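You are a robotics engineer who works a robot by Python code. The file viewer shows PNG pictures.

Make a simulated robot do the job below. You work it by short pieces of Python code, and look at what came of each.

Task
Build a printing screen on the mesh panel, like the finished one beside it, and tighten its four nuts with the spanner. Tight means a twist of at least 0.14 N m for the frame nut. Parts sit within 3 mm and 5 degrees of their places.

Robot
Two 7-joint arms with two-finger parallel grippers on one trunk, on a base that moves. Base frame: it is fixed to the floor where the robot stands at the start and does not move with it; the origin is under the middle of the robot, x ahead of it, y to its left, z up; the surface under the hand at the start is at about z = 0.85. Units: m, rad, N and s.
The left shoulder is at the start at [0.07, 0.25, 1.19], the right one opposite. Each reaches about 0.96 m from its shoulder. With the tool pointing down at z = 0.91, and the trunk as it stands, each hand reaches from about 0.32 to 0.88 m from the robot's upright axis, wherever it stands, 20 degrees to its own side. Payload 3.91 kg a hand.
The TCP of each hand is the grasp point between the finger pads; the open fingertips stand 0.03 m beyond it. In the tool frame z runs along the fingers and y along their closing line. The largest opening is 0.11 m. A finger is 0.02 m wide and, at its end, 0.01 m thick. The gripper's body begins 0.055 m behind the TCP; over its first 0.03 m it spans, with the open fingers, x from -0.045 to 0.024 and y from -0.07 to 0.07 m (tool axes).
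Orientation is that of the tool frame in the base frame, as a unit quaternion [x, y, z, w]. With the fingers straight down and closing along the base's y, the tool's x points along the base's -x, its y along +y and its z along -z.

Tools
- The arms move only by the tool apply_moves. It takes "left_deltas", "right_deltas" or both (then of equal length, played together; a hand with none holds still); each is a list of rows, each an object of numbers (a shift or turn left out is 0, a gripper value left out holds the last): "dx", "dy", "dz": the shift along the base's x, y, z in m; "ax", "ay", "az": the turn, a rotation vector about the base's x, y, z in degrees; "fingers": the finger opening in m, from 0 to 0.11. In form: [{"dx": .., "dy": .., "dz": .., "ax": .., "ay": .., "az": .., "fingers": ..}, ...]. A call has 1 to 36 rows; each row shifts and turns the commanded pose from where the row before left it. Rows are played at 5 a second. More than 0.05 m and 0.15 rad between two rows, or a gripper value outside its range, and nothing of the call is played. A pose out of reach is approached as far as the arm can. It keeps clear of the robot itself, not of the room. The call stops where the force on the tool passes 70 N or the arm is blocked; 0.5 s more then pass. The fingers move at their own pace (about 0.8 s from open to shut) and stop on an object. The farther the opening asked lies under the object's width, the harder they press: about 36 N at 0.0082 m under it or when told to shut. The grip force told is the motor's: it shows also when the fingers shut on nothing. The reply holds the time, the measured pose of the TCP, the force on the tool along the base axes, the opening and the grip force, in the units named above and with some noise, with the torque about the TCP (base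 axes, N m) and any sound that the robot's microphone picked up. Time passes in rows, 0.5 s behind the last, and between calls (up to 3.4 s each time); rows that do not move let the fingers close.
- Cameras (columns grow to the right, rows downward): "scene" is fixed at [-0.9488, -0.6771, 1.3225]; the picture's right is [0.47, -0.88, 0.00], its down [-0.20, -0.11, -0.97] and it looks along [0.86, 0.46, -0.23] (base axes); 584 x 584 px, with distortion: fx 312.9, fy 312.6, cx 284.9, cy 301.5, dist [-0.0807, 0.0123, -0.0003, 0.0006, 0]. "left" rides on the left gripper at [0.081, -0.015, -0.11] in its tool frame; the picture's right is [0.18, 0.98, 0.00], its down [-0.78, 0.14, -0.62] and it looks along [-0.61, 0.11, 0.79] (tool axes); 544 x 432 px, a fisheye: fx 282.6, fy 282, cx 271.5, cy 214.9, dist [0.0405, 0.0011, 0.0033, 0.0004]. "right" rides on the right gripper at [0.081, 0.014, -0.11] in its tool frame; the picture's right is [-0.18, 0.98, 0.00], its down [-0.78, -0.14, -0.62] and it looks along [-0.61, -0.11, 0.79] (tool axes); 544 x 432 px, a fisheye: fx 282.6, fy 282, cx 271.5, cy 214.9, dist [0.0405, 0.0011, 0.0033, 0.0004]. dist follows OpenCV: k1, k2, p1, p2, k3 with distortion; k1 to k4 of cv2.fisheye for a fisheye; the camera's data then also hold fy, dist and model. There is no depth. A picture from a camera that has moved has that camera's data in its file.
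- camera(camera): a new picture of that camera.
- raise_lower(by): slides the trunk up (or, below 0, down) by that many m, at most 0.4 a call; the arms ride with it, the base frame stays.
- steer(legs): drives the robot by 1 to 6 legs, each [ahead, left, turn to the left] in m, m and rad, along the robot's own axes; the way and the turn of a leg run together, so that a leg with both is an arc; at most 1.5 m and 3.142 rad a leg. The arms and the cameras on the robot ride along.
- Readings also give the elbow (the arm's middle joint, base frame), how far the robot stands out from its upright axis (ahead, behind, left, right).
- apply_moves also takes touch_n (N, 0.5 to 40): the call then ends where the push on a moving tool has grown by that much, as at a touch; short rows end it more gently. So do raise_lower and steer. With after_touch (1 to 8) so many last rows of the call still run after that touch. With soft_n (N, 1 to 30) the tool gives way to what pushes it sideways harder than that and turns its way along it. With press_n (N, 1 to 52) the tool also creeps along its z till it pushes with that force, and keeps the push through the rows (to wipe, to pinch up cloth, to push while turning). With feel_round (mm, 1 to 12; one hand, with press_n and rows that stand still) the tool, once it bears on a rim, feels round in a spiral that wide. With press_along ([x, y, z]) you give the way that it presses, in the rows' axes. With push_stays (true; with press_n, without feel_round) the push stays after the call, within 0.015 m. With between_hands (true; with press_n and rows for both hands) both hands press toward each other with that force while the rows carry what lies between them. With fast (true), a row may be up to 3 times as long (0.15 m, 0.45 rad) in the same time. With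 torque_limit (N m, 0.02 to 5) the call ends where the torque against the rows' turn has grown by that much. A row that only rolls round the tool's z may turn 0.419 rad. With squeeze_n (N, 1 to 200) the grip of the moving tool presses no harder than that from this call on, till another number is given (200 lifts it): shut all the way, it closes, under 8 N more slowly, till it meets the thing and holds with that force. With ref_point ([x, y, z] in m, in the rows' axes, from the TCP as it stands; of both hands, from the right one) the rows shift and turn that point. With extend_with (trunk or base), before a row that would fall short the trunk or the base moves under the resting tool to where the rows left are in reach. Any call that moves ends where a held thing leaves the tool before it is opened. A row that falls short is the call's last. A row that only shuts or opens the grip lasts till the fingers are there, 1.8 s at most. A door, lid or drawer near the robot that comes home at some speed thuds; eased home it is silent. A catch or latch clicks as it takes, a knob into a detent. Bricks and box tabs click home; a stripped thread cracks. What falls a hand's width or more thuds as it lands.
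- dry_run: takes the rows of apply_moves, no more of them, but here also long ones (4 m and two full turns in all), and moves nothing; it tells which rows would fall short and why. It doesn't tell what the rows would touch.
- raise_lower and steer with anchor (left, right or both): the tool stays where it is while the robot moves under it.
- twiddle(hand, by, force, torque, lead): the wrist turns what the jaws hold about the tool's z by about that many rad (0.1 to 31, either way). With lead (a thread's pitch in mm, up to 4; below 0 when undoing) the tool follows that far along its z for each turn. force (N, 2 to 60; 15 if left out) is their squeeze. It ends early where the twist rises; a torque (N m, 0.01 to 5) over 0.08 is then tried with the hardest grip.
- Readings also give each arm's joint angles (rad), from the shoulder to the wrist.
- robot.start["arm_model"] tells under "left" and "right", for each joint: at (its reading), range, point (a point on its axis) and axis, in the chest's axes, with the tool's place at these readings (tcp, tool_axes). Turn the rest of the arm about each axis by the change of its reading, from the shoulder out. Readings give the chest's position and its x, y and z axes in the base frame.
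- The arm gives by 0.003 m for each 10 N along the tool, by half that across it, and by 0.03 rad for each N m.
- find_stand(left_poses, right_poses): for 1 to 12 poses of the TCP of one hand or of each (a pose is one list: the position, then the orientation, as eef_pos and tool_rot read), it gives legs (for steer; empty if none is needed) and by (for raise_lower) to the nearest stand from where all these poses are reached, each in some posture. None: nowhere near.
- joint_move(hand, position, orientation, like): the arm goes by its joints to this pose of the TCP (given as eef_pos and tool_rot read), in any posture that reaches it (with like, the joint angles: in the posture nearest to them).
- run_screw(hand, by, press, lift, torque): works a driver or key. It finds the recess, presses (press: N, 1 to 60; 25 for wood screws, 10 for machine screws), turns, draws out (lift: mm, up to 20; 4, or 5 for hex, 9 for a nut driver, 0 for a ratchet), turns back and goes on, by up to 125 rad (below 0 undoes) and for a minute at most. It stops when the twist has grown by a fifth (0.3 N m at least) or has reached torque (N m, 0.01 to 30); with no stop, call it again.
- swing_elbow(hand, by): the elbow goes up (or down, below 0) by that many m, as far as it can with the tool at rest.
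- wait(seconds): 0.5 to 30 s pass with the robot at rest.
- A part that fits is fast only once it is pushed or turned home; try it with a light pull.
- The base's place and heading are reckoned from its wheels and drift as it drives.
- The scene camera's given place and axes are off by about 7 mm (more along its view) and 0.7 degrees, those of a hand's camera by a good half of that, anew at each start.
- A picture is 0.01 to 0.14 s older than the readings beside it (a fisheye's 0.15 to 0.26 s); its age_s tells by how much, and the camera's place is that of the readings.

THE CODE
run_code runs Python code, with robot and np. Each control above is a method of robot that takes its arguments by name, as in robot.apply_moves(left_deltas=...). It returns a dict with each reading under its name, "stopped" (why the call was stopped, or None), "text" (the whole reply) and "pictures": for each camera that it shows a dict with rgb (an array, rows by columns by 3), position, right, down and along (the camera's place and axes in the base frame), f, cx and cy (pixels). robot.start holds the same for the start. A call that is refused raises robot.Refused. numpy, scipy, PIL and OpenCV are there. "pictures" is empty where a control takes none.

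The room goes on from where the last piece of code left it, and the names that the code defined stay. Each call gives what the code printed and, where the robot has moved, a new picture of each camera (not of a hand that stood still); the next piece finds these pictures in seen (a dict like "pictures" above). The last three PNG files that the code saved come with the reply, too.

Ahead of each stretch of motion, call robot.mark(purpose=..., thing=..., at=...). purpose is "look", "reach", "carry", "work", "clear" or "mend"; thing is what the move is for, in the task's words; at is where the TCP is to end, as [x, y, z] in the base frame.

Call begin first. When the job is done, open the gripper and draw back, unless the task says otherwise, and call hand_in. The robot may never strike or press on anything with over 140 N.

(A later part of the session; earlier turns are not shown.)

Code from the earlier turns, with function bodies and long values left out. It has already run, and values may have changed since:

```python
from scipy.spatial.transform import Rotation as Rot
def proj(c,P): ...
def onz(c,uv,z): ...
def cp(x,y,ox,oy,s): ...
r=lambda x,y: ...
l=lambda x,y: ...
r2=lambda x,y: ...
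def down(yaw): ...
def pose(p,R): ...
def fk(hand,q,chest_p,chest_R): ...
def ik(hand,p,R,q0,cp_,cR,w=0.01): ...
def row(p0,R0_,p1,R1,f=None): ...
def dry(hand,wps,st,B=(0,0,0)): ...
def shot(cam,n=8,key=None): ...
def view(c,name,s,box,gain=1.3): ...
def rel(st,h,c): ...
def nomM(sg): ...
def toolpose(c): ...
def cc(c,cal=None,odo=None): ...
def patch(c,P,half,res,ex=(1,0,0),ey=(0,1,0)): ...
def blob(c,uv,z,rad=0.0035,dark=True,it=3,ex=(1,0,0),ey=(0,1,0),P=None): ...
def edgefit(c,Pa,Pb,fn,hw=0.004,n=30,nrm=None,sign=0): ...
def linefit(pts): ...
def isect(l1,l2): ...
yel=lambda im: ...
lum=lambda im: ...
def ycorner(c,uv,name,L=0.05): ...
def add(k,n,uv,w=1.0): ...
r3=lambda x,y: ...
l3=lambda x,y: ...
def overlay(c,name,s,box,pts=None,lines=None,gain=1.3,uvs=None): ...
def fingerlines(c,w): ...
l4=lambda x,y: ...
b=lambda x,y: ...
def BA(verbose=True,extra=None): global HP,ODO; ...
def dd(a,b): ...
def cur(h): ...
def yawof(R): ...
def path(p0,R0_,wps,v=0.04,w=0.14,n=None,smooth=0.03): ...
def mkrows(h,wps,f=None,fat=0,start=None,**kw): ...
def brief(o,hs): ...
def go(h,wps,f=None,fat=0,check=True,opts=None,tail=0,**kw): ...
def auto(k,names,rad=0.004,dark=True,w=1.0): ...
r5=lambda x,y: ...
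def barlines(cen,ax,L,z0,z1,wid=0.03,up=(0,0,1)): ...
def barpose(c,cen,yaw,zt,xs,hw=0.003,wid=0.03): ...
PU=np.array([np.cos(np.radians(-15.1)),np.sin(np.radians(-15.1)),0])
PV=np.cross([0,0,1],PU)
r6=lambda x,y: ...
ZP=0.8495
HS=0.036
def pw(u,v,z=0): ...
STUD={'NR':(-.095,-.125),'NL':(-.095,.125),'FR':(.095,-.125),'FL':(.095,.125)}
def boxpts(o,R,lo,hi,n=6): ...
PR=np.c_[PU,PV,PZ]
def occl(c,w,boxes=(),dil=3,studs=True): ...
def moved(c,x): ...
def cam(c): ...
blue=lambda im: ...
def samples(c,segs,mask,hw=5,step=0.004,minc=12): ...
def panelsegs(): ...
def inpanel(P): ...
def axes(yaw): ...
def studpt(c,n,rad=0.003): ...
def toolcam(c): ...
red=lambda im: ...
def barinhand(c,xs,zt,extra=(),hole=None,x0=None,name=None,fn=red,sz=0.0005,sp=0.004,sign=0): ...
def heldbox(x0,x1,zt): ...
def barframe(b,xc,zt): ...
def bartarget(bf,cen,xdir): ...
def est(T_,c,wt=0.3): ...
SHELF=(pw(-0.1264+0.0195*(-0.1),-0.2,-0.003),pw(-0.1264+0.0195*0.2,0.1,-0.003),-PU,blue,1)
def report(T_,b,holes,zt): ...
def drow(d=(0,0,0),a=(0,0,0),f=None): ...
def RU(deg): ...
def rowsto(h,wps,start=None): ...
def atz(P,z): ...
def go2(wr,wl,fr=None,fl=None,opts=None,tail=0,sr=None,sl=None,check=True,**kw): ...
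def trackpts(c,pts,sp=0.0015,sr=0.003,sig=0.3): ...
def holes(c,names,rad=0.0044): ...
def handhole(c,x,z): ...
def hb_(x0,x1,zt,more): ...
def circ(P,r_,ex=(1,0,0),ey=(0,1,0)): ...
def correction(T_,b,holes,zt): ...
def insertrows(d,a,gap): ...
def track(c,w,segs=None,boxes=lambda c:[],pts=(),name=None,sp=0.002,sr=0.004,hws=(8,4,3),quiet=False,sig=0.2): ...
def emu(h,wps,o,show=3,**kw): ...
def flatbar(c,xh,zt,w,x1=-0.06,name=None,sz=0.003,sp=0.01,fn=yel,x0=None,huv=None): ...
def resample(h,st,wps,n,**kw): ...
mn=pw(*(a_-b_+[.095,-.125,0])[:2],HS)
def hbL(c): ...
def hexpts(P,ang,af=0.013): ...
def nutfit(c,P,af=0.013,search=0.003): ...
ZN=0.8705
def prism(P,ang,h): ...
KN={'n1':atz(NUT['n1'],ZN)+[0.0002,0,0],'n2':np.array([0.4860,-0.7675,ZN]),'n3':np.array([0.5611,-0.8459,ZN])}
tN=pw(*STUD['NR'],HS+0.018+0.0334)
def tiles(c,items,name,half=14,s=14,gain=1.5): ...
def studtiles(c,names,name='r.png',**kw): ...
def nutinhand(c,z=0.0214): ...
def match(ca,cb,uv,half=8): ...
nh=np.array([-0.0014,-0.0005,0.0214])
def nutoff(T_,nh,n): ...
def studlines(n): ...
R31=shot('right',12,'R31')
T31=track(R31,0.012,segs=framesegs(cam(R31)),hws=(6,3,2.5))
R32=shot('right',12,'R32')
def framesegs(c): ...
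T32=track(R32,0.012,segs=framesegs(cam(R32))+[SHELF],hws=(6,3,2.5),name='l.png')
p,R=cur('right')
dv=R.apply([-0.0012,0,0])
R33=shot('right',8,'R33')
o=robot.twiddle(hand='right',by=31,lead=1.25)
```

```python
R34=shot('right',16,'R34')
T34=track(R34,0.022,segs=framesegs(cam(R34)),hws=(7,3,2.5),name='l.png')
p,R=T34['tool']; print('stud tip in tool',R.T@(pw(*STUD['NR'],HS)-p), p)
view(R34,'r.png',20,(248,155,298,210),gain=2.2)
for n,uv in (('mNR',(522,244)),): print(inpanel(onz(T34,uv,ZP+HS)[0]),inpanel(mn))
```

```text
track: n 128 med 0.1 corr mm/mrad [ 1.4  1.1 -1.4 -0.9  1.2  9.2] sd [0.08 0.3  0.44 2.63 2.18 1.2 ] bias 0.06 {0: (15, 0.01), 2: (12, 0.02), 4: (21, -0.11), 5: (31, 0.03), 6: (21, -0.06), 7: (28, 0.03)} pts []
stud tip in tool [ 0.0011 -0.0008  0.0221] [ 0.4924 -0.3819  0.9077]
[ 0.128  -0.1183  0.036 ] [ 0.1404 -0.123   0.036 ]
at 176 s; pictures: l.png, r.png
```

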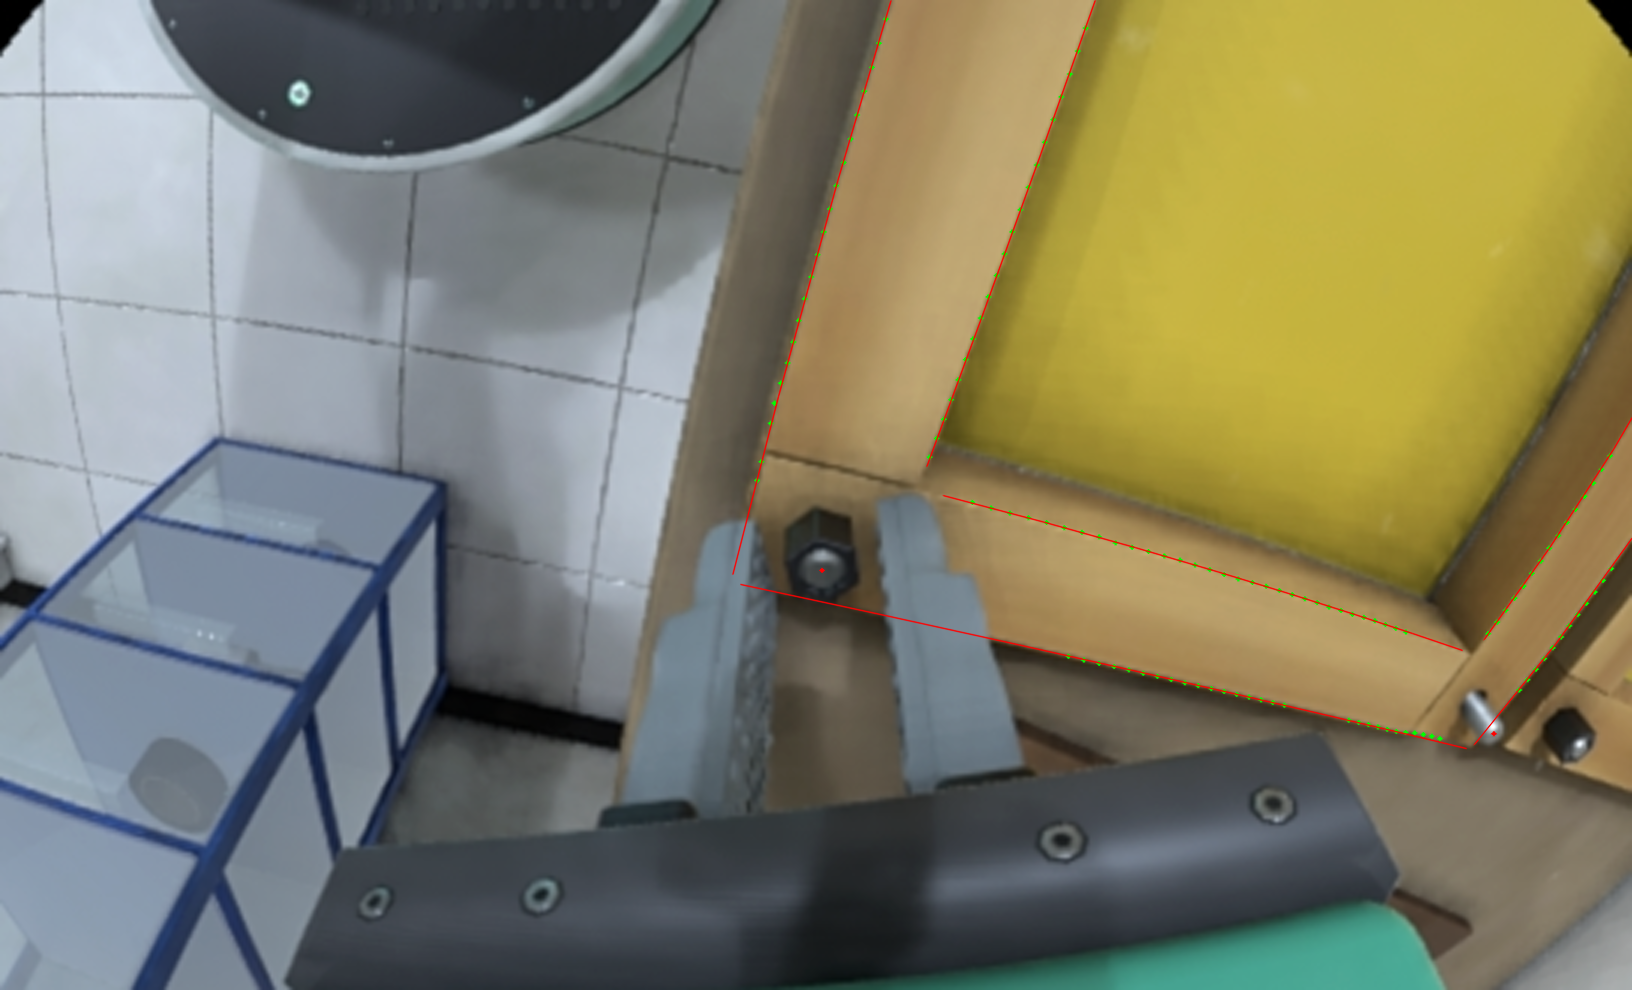

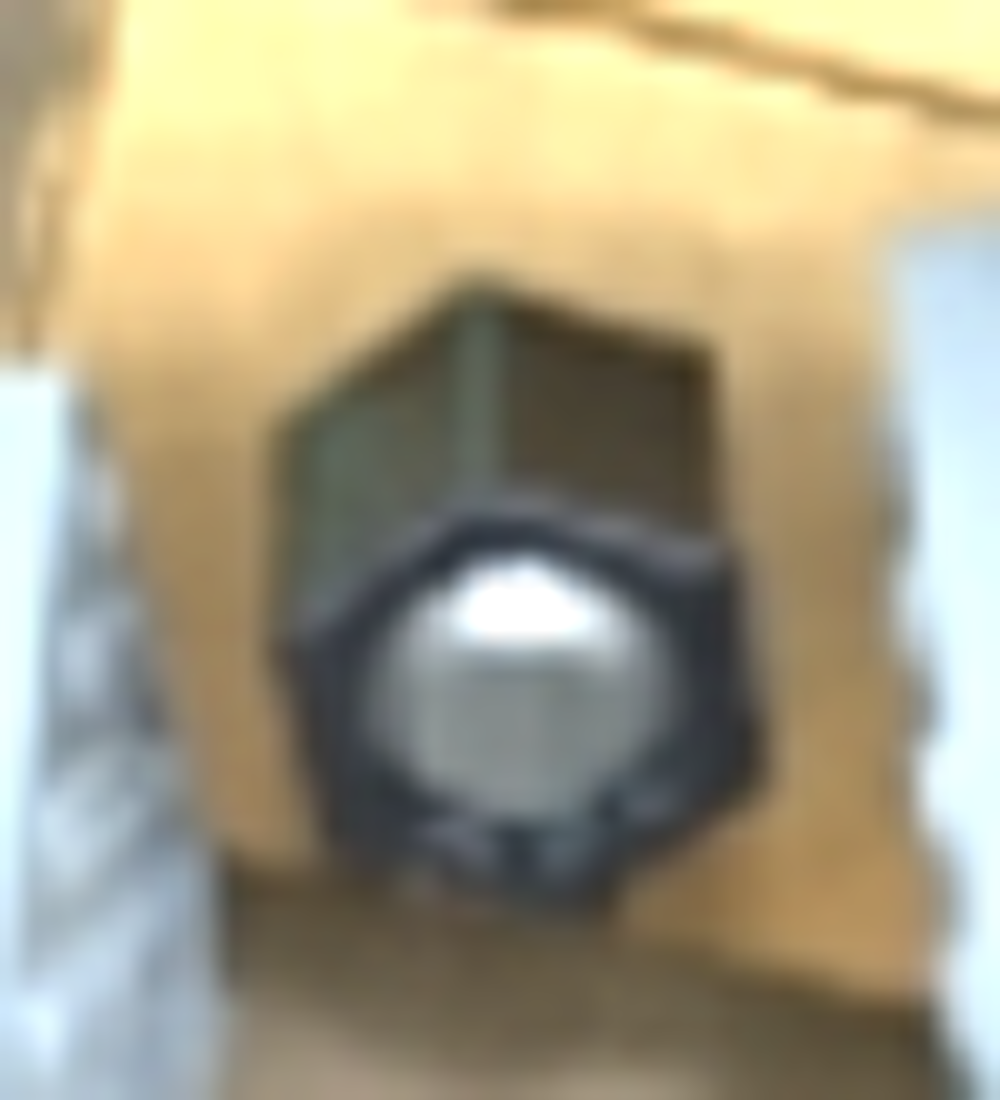

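```python
print(inpanel(onz(T34,cp(1579,744,0,0,3),ZP+HS)[0]))
robot.mark(purpose='work',thing='first frame nut',at=[float(tN[0]),float(tN[1]),0.907])
o=robot.twiddle(hand='right',by=9,lead=1.25); brief(o,['right'])
R35=shot('right',16,'R35'); view(R35,'r.png',20,(248,155,298,210),gain=2.2)
```

```text
[ 0.1388 -0.1208  0.036 ]
t 205.5 stopped: it turns too hard, or the strokes slip, at about 0.20 N m
   left_mean force [-0.17, -0.13, -0.15]
   right_mean force [-0.31, 0.27, -0.11]
   fingers rolled 3.002
   strokes 4
  right pose [ 0.4913 -0.3827  0.9093] ypr [-16.    -0.43  -0.59] read [0.4912, -0.382, 0.9091] F [0.2, -0.7, -1.1] T [-0.01, 0.01, -0.03] w 0.0213 g 0.1
   q [-0.874, 2.409, 0.379, 2.416, 1.41, -0.768, 1.583] elbow [0.3961, -0.6196, 1.37]
at 206 s; pictures: scene, right, r.png
```

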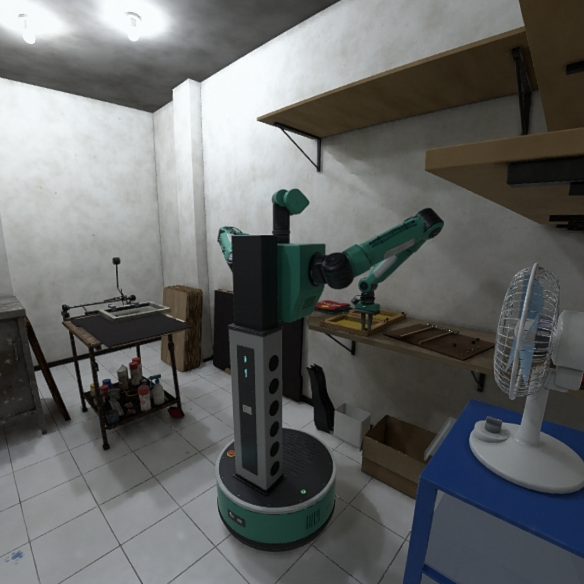

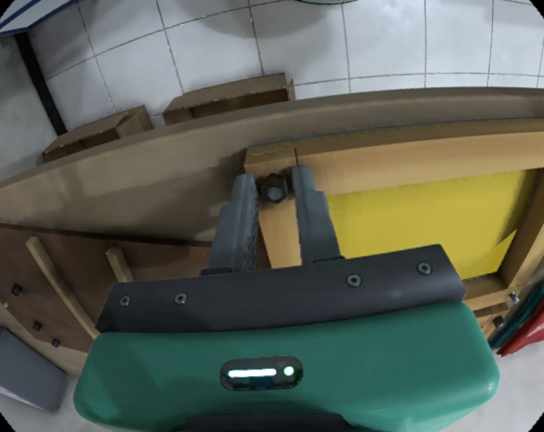

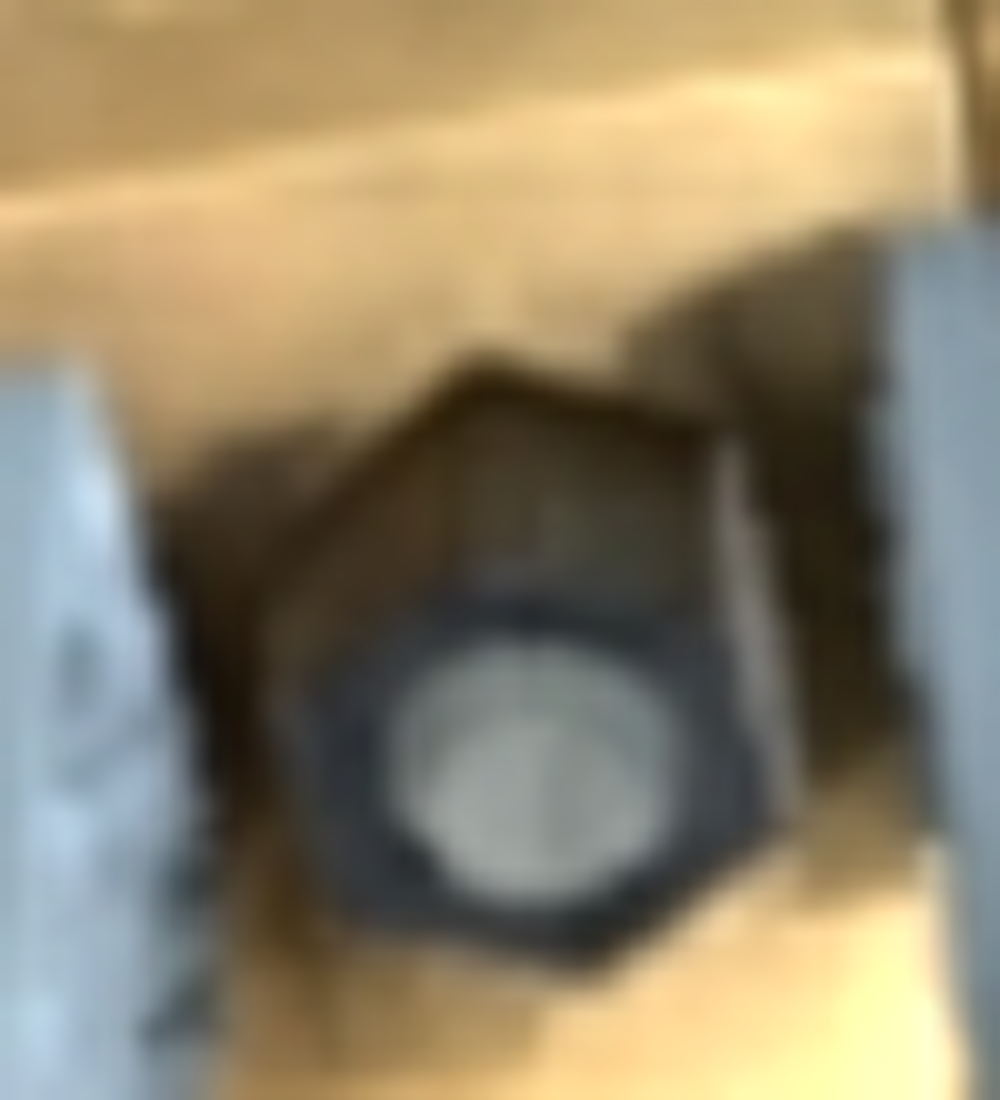

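```python
T35=track(R35,0.022,segs=framesegs(cam(R35)),hws=(8,4,2.5),name='l.png')
p,R=T35['tool']; print('stud tip in tool',R.T@(pw(*STUD['NR'],HS)-p), p)
for T_,vr in ((T35,(-0.25,0.05)),(T34,(-0.13,-0.02)),(T32,(-0.2,-0.12))):
    E=edgefit(T_,pw(-0.129,vr[0],-0.003),pw(-0.125,vr[1],-0.003),blue,hw=0.008,n=30); m,d,e=linefit(E); d=d*np.sign(d@PV)
    print(inpanel(m),PR.T@d,e)
```

```text
track: n 120 med 0.06 corr mm/mrad [-1.4  4.2 -0.7 -2.7 -2.8  5.6] sd [0.25 0.4  0.55 2.47 1.67 1.43] bias 0.09 {0: (6, 0.17), 1: (15, -0.06), 2: (7, 0.04), 3: (8, -0.07), 4: (39, -0.02), 6: (42, -0.02), 7: (3, 0.09)} pts []
stud tip in tool [-0.0022 -0.0019  0.0232] [ 0.4899 -0.3785  0.9087]
[-0.1346 -0.0924 -0.003 ] [0.0122 0.9999 0.    ] 3.6378296062924945e-05
[-0.1267 -0.0902 -0.003 ] [ 0.0102  0.9999 -0.    ] 4.0254821239702325e-05
[-0.1298 -0.1559 -0.003 ] [-0.0196  0.9998  0.    ] 0.000680738827304559
at 206 s; pictures: l.png
```

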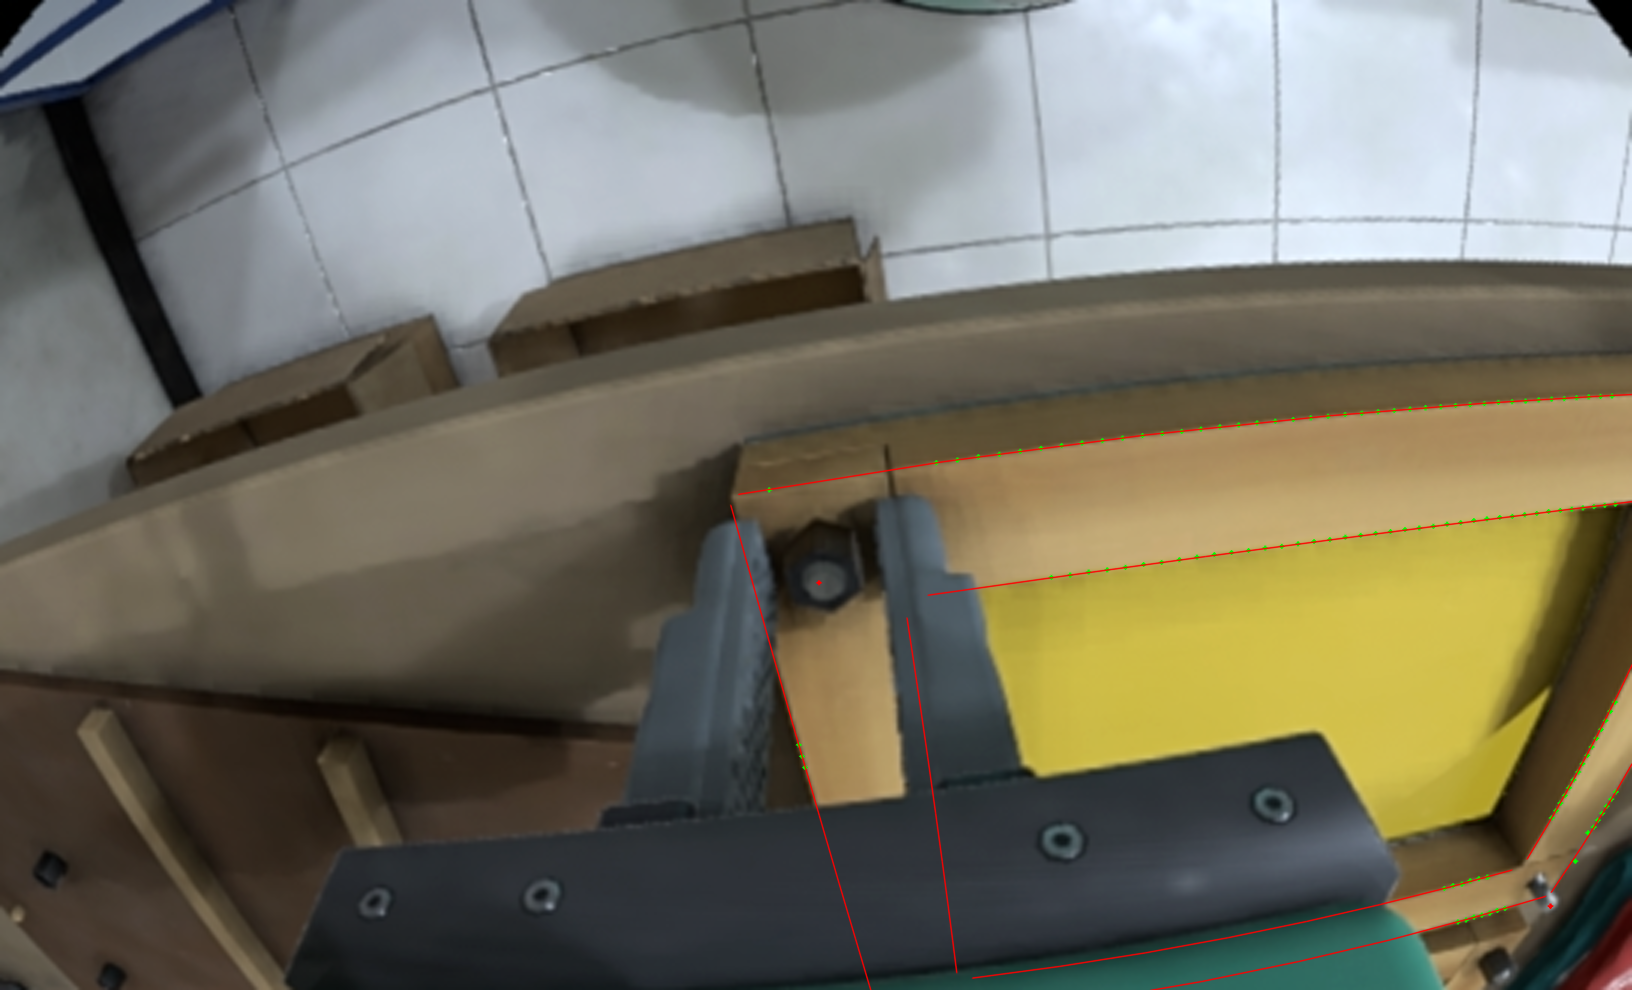

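```python
P=onz(toolcam(R35),cp(533,778,248,155,20),0.0238)[0]; print(P)
p,R=cur('right'); dv=R.apply([P[0]+0.0003,P[1]+0.0005,0])
robot.mark(purpose='mend',thing='first frame nut, eased back for the spanner',at=[float(a) for a in p+dv])
o=robot.apply_moves(right_deltas=[drow(dv,f=0.018),drow(),drow(f=0.0)]); brief(o,['right'])
for k in range(2):
    o=robot.apply_moves(right_deltas=[drow(a=(0,0,2.5))]*2); print(o['right_torque'],o['right_contact_force'],o['right_width'],o['right_joint angles'][6])
```

```text
[-0.0025 -0.001   0.0238]
t 206.6 stopped: None
   left_mean force [0.23, -0.01, 0.15]
   right_mean force [0.18, -0.28, 0.55]
   right joints allow a turn about the tool's z of [1.396, -4.538]
  right pose [ 0.4928 -0.3837  0.9099] ypr [-15.96  -0.21  -0.56] read [0.4932, -0.3843, 0.907] F [-1.3, 1.6, 1.3] T [0.03, 0.02, 0.08] w 0.0121 g 35.9
   q [-0.883, 2.384, 0.4, 2.41, 1.421, -0.796, 1.559] elbow [0.3946, -0.6248, 1.3665]
[0.01, 0.0, -0.13] [-0.5, -1.0, -0.3] 0.0119 1.485
[-0.01, -0.12, -0.04] [0.9, 0.5, -0.6] 0.0119 1.395
at 209 s; pictures: scene, right
```

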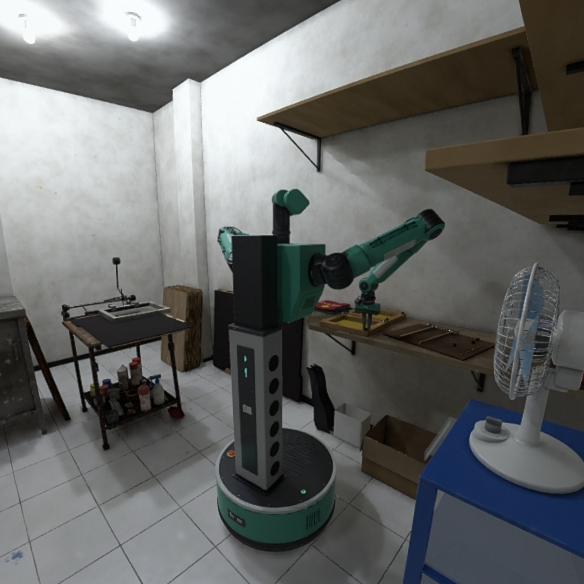

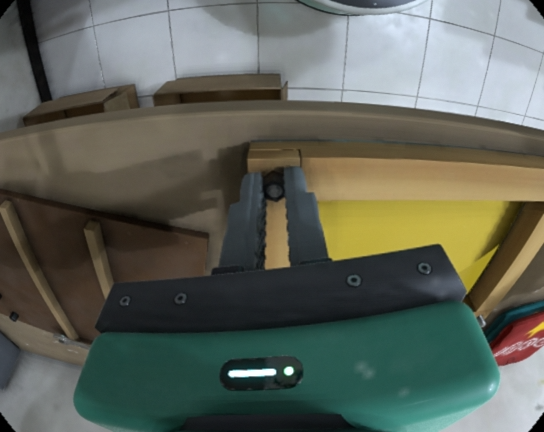

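```python
p,R=cur('right')
robot.mark(purpose='clear',thing='first frame nut',at=[float(p[0]),float(p[1]),0.945])
o=robot.apply_moves(right_deltas=[drow(f=0.024)])
robot.mark(purpose='reach',thing='second frame nut',at=[float(KN['n2'][0]),float(KN['n2'][1]),0.891])
o=go('right',[(atz(p,0.95),R),(atz(KN['n2'],0.95)+PV*0.03,down(52)),(atz(KN['n2'],0.915),down(55.5))],v=0.04,smooth=0.02,tail=1)
```

```text
t 212.7 stopped: None
   right joints allow a turn about the tool's z of [4.712, -1.92]
  right pose [ 0.4858 -0.7661  0.9156] ypr [55.84 -0.33 -0.01] read [0.4853, -0.7681, 0.9149] F [-0.3, 0.5, -1.0] T [0.01, -0.01, 0.02] w 0.0243 g 0.1
   q [0.019, 1.791, -0.471, 1.714, 1.744, -1.093, -1.07] elbow [0.1511, -0.7144, 1.2725]
at 213 s; pictures: scene, right
```

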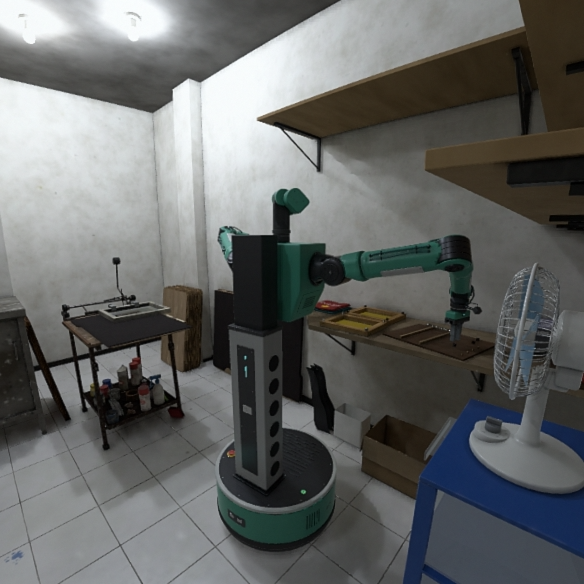

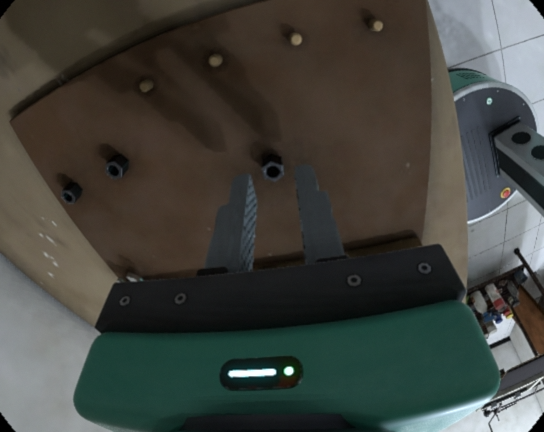

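```python
AXIS=np.array([0,-0.0006,0])
R36=shot('right',10,'R36'); c=cam(R36)
fs={n:nutfit(c,KN[n]) for n in ('n2','n3','n4')}; [print(n,f) for n,f in fs.items()]
T36=trackpts(R36,[(KN[n],proj(c,fs[n][0])[0]) for n in ('n2','n3')],sig=0.3,sp=0.001)
KN['n4']=onz(T36,proj(c,fs['n4'][0]),ZN)[0]; print(KN['n4'])
def nutgrip(n,yaw): return atz(KN[n],ZN+0.0205)-down(yaw).apply(AXIS)
yw=fs['n2'][1]+30; gN=nutgrip('n2',yw)
robot.mark(purpose='reach',thing='second frame nut',at=[float(a) for a in gN])
o=go('right',[(gN,down(yw))],start=est(T36,R36),v=0.012,tail=2)
def checknut(n,others):
    Rx=shot('right',10); c=cam(Rx); f={k:nutfit(c,KN[k]) for k in [n]+others}
    T_=trackpts(Rx,[(KN[k],proj(c,f[k][0])[0]) for k in f],sig=0.2,sp=0.001); p,R=T_['tool']; nh=R.T@(onz(T_,proj(c,f[n][0]),ZN)[0]-p); print('nut in tool',nh,'angle',f[n][1],yawof(Rot.from_matrix(R))); return nh
nh=checknut('n2',['n3'])
```

```text
n2 (array([ 0.4872, -0.7669,  0.8705]), np.float64(25.044016396675644), np.float64(0.013019361824736645), np.float64(0.008250297834380508), np.float64(46.44747086822305))
n3 (array([ 0.5623, -0.845 ,  0.8705]), np.float64(56.01187809576406), np.float64(0.013275558820175705), np.float64(0.008020314253763983), np.float64(66.35319679279962))
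n4 (array([ 0.614 , -0.8661,  0.8705]), np.float64(41.761380034059606), np.float64(0.013187520956288024), np.float64(0.00783886541403913), np.float64(78.03711171311282))
corr [-1.4 -0.9  0.2 -1.1 -0.4  0.6] res [ 0.1 -0.1 -0.1  0.1]
[ 0.6131 -0.867   0.8705]
t 214.6 stopped: None
   left_mean force [-0.01, -0.01, 0.05]
   right_mean force [-0.49, -0.27, 0.61]
   right joints allow a turn about the tool's z of [4.712, -1.92]
  right pose [ 0.4854 -0.7664  0.8892] ypr [54.62  0.31 -0.17] read [0.4873, -0.767, 0.8894] F [0.2, -0.8, 1.1] T [0.01, -0.02, 0.0] w 0.0243 g 0.0
   q [-0.033, 1.737, -0.428, 1.695, 1.689, -1.098, -1.035] elbow [0.1556, -0.7211, 1.2459]
corr [-1.1 -1.7  1.5 -2.2 -1.7  1.3] res [ 0.  -0.1 -0.1  0.1]
nut in tool [-0.0013 -0.001   0.0202] angle 24.50176817336909 [54.6908  0.2183 -0.2981]
at 215 s; pictures: scene, right
```

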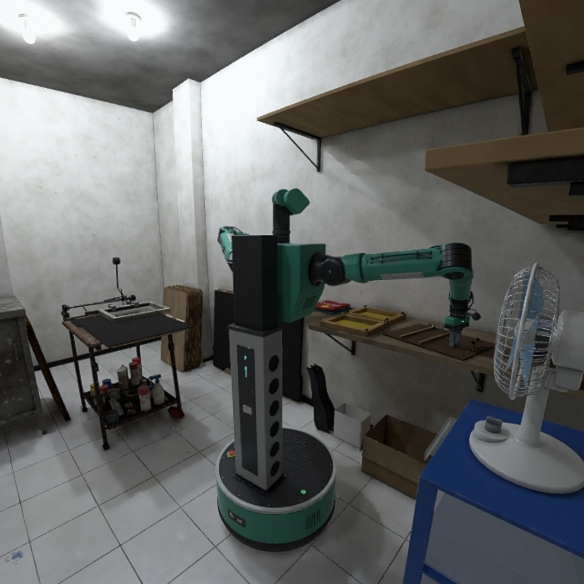

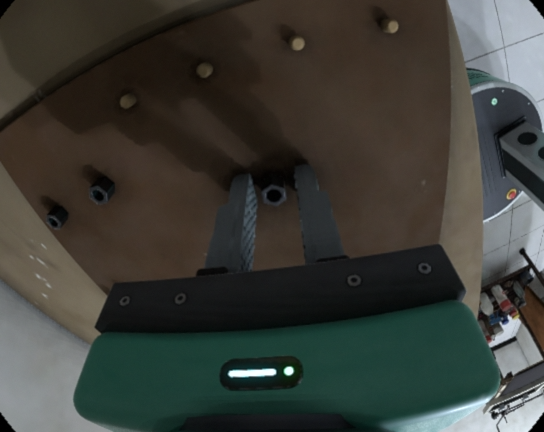

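```python
p,R=cur('right')
o=robot.apply_moves(right_deltas=[drow(R.apply([-0.001,-0.0003,-0.0005]),f=0.018),drow(),drow(f=0.0)]); brief(o,['right'])
nh=checknut('n2',['n3'])
def carrynut(n,yaw,label):
    p,R=cur('right'); tN=pw(*STUD[n],HS+0.018+nh[2]+0.012)
    robot.mark(purpose='carry',thing=label,at=[float(tN[0]),float(tN[1]),0.912])
    return go('right',[(atz(p,0.955),R),(atz(tN,0.955)-PV*0.03,down(yaw-2)),(tN,down(yaw))],v=0.035,smooth=0.02,tail=2)
if 0.011<o['right_width']<0.0135: o=carrynut('NL',115,'second frame nut')
```

```text
t 215.6 stopped: None
   left_mean force [-0.03, -0.16, -0.15]
   right_mean force [-0.11, 0.03, 0.31]
   right joints allow a turn about the tool's z of [4.712, -1.92]
  right pose [ 0.4873 -0.7668  0.8896] ypr [54.66  0.29 -0.11] read [0.488, -0.7671, 0.8897] F [0.4, -0.9, 0.7] T [-0.04, 0.0, 0.04] w 0.0121 g 35.7
   q [-0.035, 1.731, -0.419, 1.693, 1.686, -1.107, -1.035] elbow [0.1561, -0.7183, 1.2445]
corr [-0.5 -0.   1.3 -0.4 -0.3 -0.7] res [ 0.  0. -0. -0.]
nut in tool [0.0012 0.0003 0.0204] angle 57.86208969230668 [54.6241  0.2702 -0.136 ]
t 224.0 stopped: None
   left_mean force [0.05, -0.01, 0.01]
   right_mean force [0.07, 0.09, -0.05]
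   right joints allow a turn about the tool's z of [3.491, -2.618]
  right pose [ 0.5569 -0.14    0.9356] ypr [114.86   0.17   0.  ] read [0.5579, -0.139, 0.9339] F [-1.3, 0.2, -0.2] T [0.01, 0.02, 0.0] w 0.0121 g 36.0
   q [1.398, 0.396, -1.578, 2.129, 1.396, -1.593, -0.415] elbow [0.5404, -0.5086, 1.124]
at 224 s; pictures: scene, right
```

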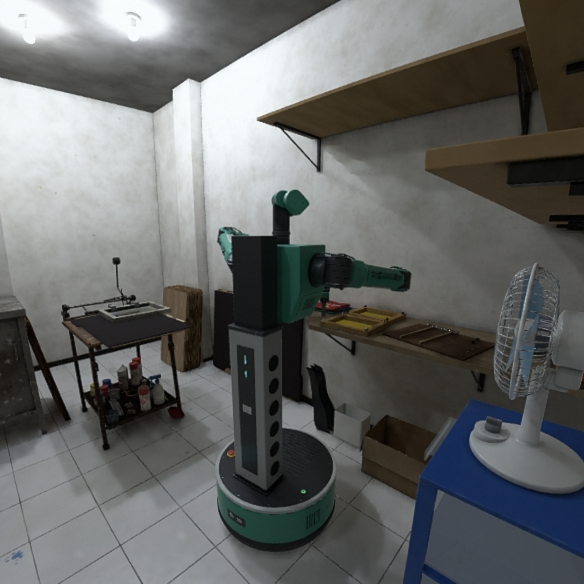

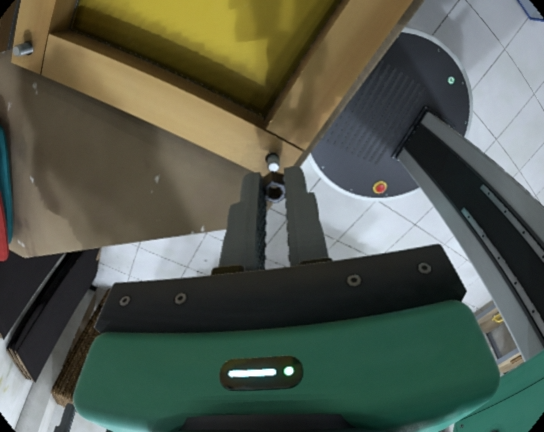

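```python
R37=shot('right',12,'R37')
def ftrack(Rx,w,pts=(),name=None,boxes=lambda c:[],hws=(9,4,2.5)):
    return track(Rx,w,segs=framesegs(cam(Rx)),pts=pts,name=name,hws=hws,sp=0.003,sr=np.array([0.005,0.005,0.015]),boxes=boxes)
def nutlines(T_,nh):
    p,R=T_['tool']; return [[p+R@q for q in hexpts(nh+[0,0,z],90)] for z in (0,0.012)]
T37=ftrack(R37,0.012,name='l.png')
nh=np.array([0.0002,-0.0005,0.0204])
overlay(T37,'s.png',16,(245,140,305,210),lines=studlines('NL')+nutlines(T37,nh),gain=1.8); e=nutoff(T37,nh,'NL')
```

```text
track: n 131 med 0.05 corr mm/mrad [-1.2  0.6 -1.6  2.   4.2  4.6] sd [0.18 0.28 0.41 3.01 2.58 1.22] bias 0.19 {0: (3, -0.06), 1: (35, -0.01), 3: (43, -0.01), 4: (21, -0.06), 6: (29, -0.02)} pts []
stud - nut bottom, mm [  0.7826  -0.6239 -16.0251] ypr [115.1187   0.4111   0.1136]
at 224 s; pictures: l.png, s.png
```

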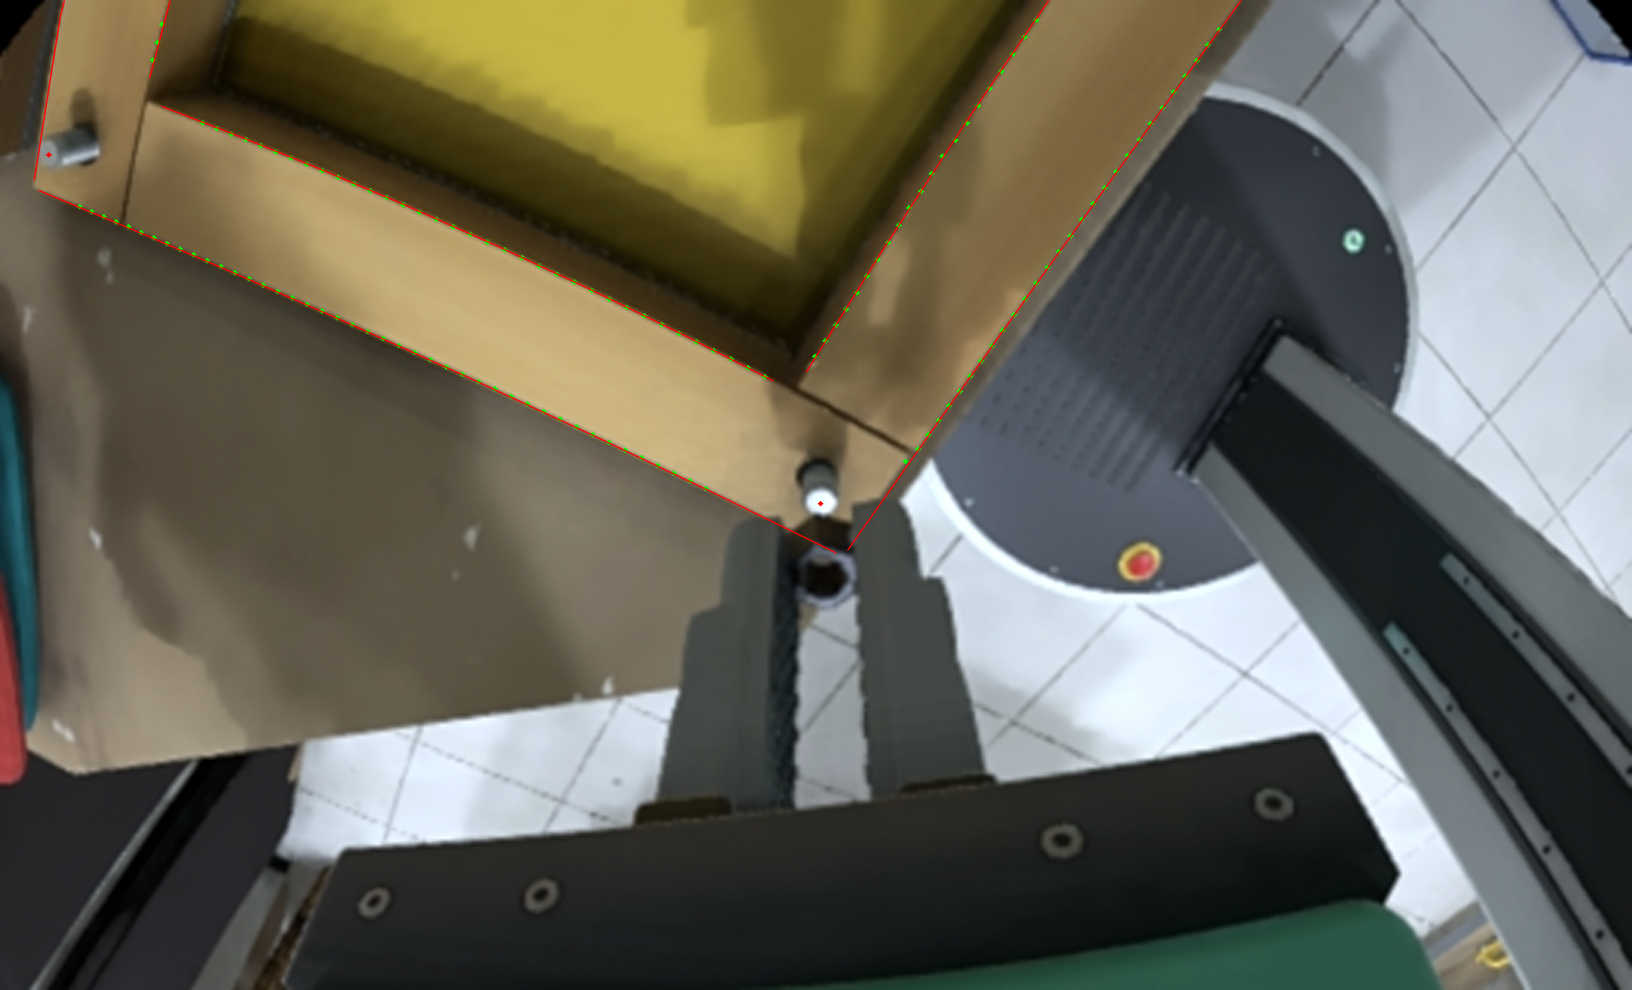

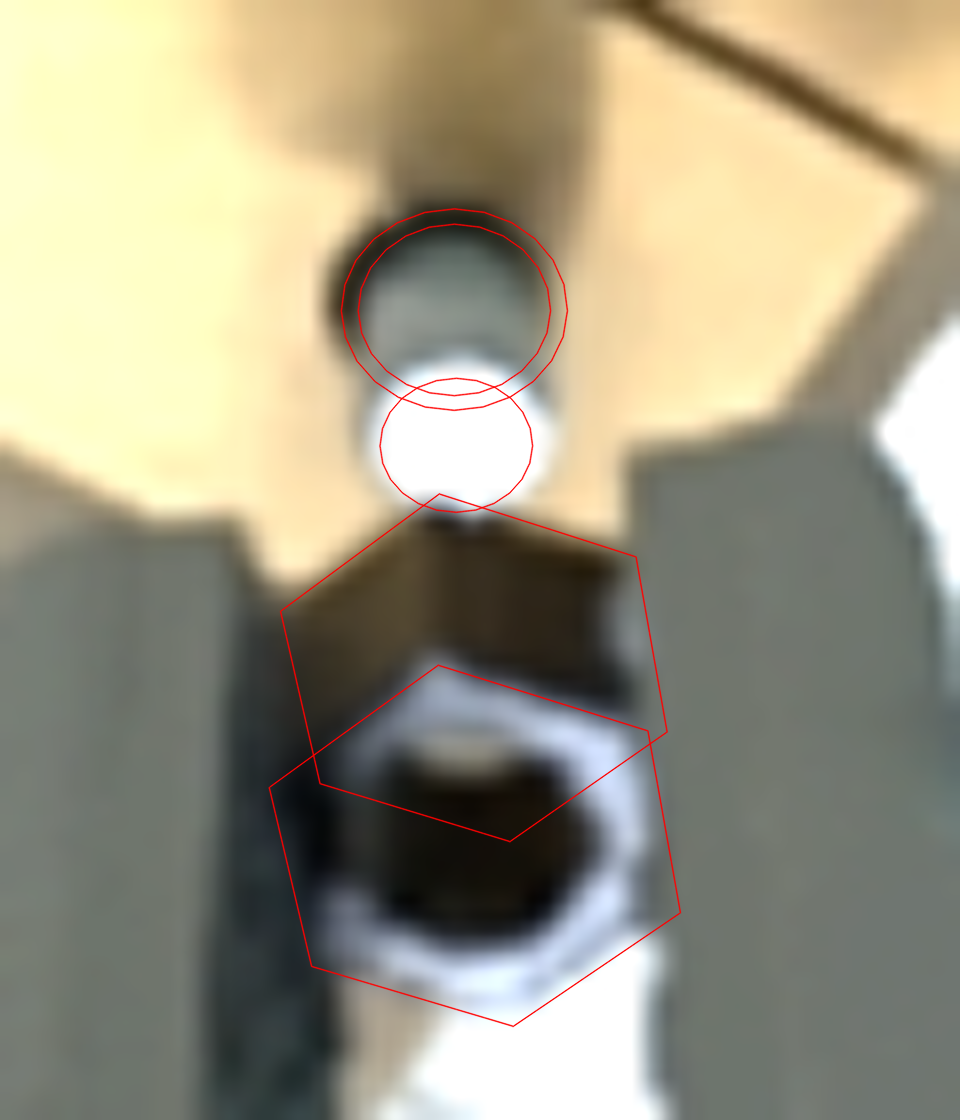

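```python
def lowernut(e,label):
    gap=-e[2]+0.001; p,R=cur('right')
    robot.mark(purpose='carry',thing=label,at=[float(p[0]+e[0]),float(p[1]+e[1]),0.911])
    rows=[drow([e[0]*.6,e[1]*.6,-0.003]),drow([e[0]*.4,e[1]*.4,-0.004]),drow((0,0,-(gap-0.002-0.007)/2)),drow((0,0,-(gap-0.002-0.007)/2))]+[drow((0,0,-0.0012))]*11
    o=robot.apply_moves(right_deltas=rows,touch_n=5); brief(o,['right']); return o
o=lowernut(e,'second frame nut')
R38=shot('right',12,'R38'); T38=ftrack(R38,0.012); e=nutoff(T38,nh,'NL')
overlay(T38,'s.png',16,(245,140,305,210),lines=studlines('NL'),gain=1.8)
```

```text
t 227.3 stopped: stopped in row 14 (right hand): the force on the tool changed by as much as was asked; the commanded pose now lies on the row's line, as far along as the tool got
   right joints allow a turn about the tool's z of [3.491, -2.618]
   stopped in row 14 (right hand) the force on the tool changed by as much as was asked; the commanded pose now lies on the row's line, as far along as the tool got
  right pose [ 0.5584 -0.1399  0.9119] ypr [114.76   0.09  -0.11] read [0.5579, -0.1398, 0.912] F [0.3, 0.3, -0.7] T [-0.07, -0.03, -0.05] w 0.0121 g 36.7
   q [1.365, 0.396, -1.609, 2.115, 1.346, -1.571, -0.424] elbow [0.5375, -0.5076, 1.1103]
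track: n 113 med 0.06 corr mm/mrad [-1.9 -0.8 -0.4  5.   2.9  5. ] sd [0.23 0.64 1.13 2.7  3.07 1.54] bias 0.01 {1: (35, -0.01), 3: (42, 0.01), 4: (8, 0.01), 6: (28, -0.03)} pts []
stud - nut bottom, mm [-0.1126  0.7837  6.378 ] ypr [115.0432   0.2571   0.1767]
at 227 s; pictures: scene, right, s.png
```

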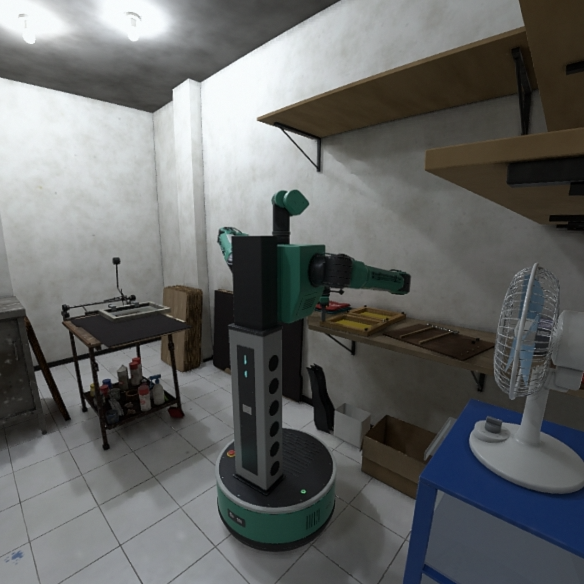

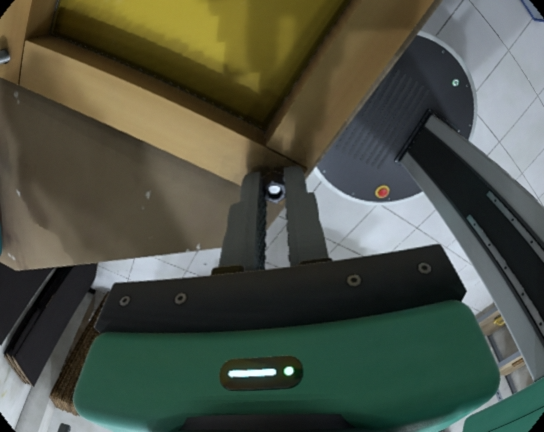

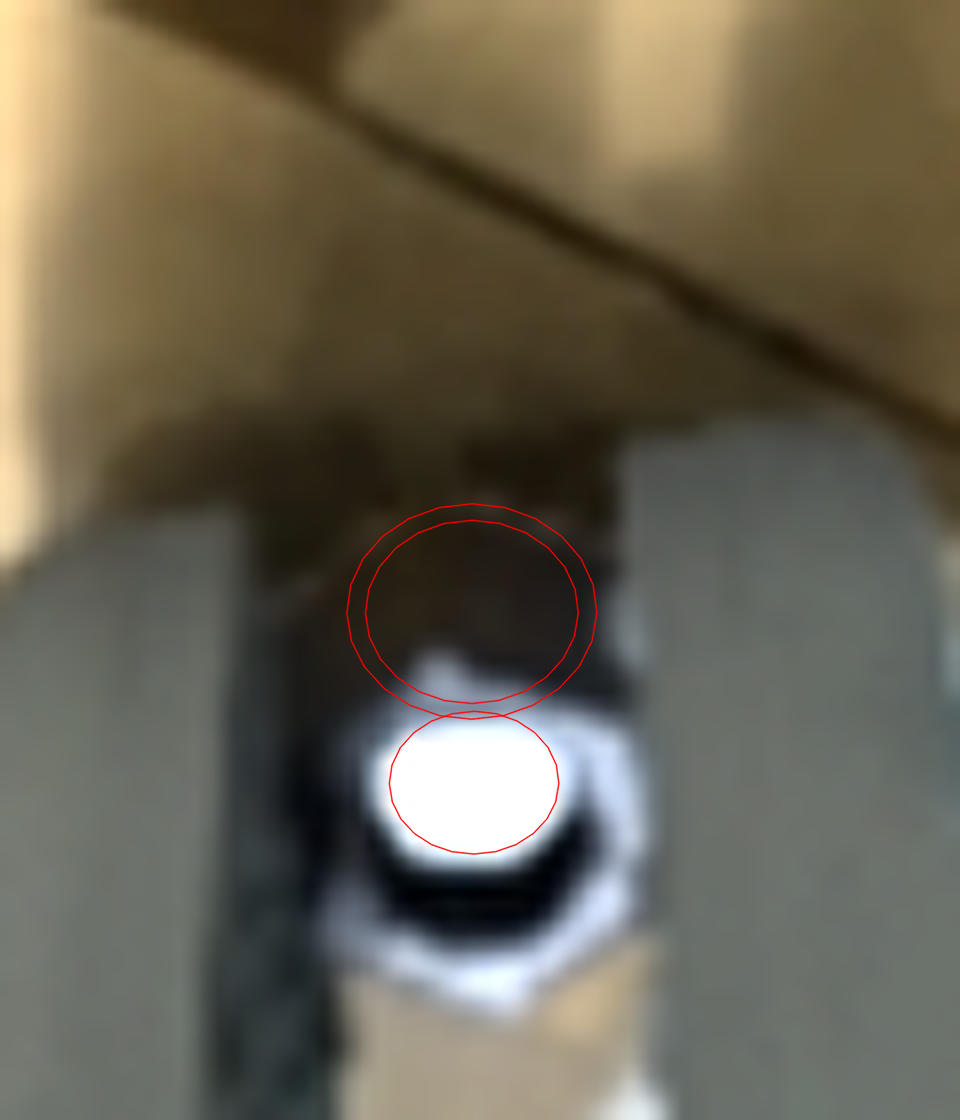

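```python
p,R=cur('right')
robot.mark(purpose='work',thing='second frame nut',at=[float(p[0]),float(p[1]),0.907])
o=robot.twiddle(hand='right',by=28,lead=1.25,force=5,torque=0.04); brief(o,['right'])
R39=shot('right',12,'R39'); view(R39,'r.png',20,(248,155,298,210),gain=2.2)
```

```text
t 288.9 stopped: None
   left_mean force [-0.03, -0.28, 0.05]
   right_mean force [0.16, 0.34, -0.11]
   fingers rolled 21.991
   strokes 8
  right pose [ 0.5578 -0.1432  0.9085] ypr [-66.1    0.59  -0.21] read [0.5578, -0.144, 0.9083] F [-0.3, -0.4, -0.1] T [0.02, 0.0, 0.0] w 0.0219 g 0.2
   q [0.894, 0.319, -1.15, 2.115, 1.073, -2.016, 2.553] elbow [0.4778, -0.476, 0.9501]
at 289 s; pictures: scene, right, r.png
```

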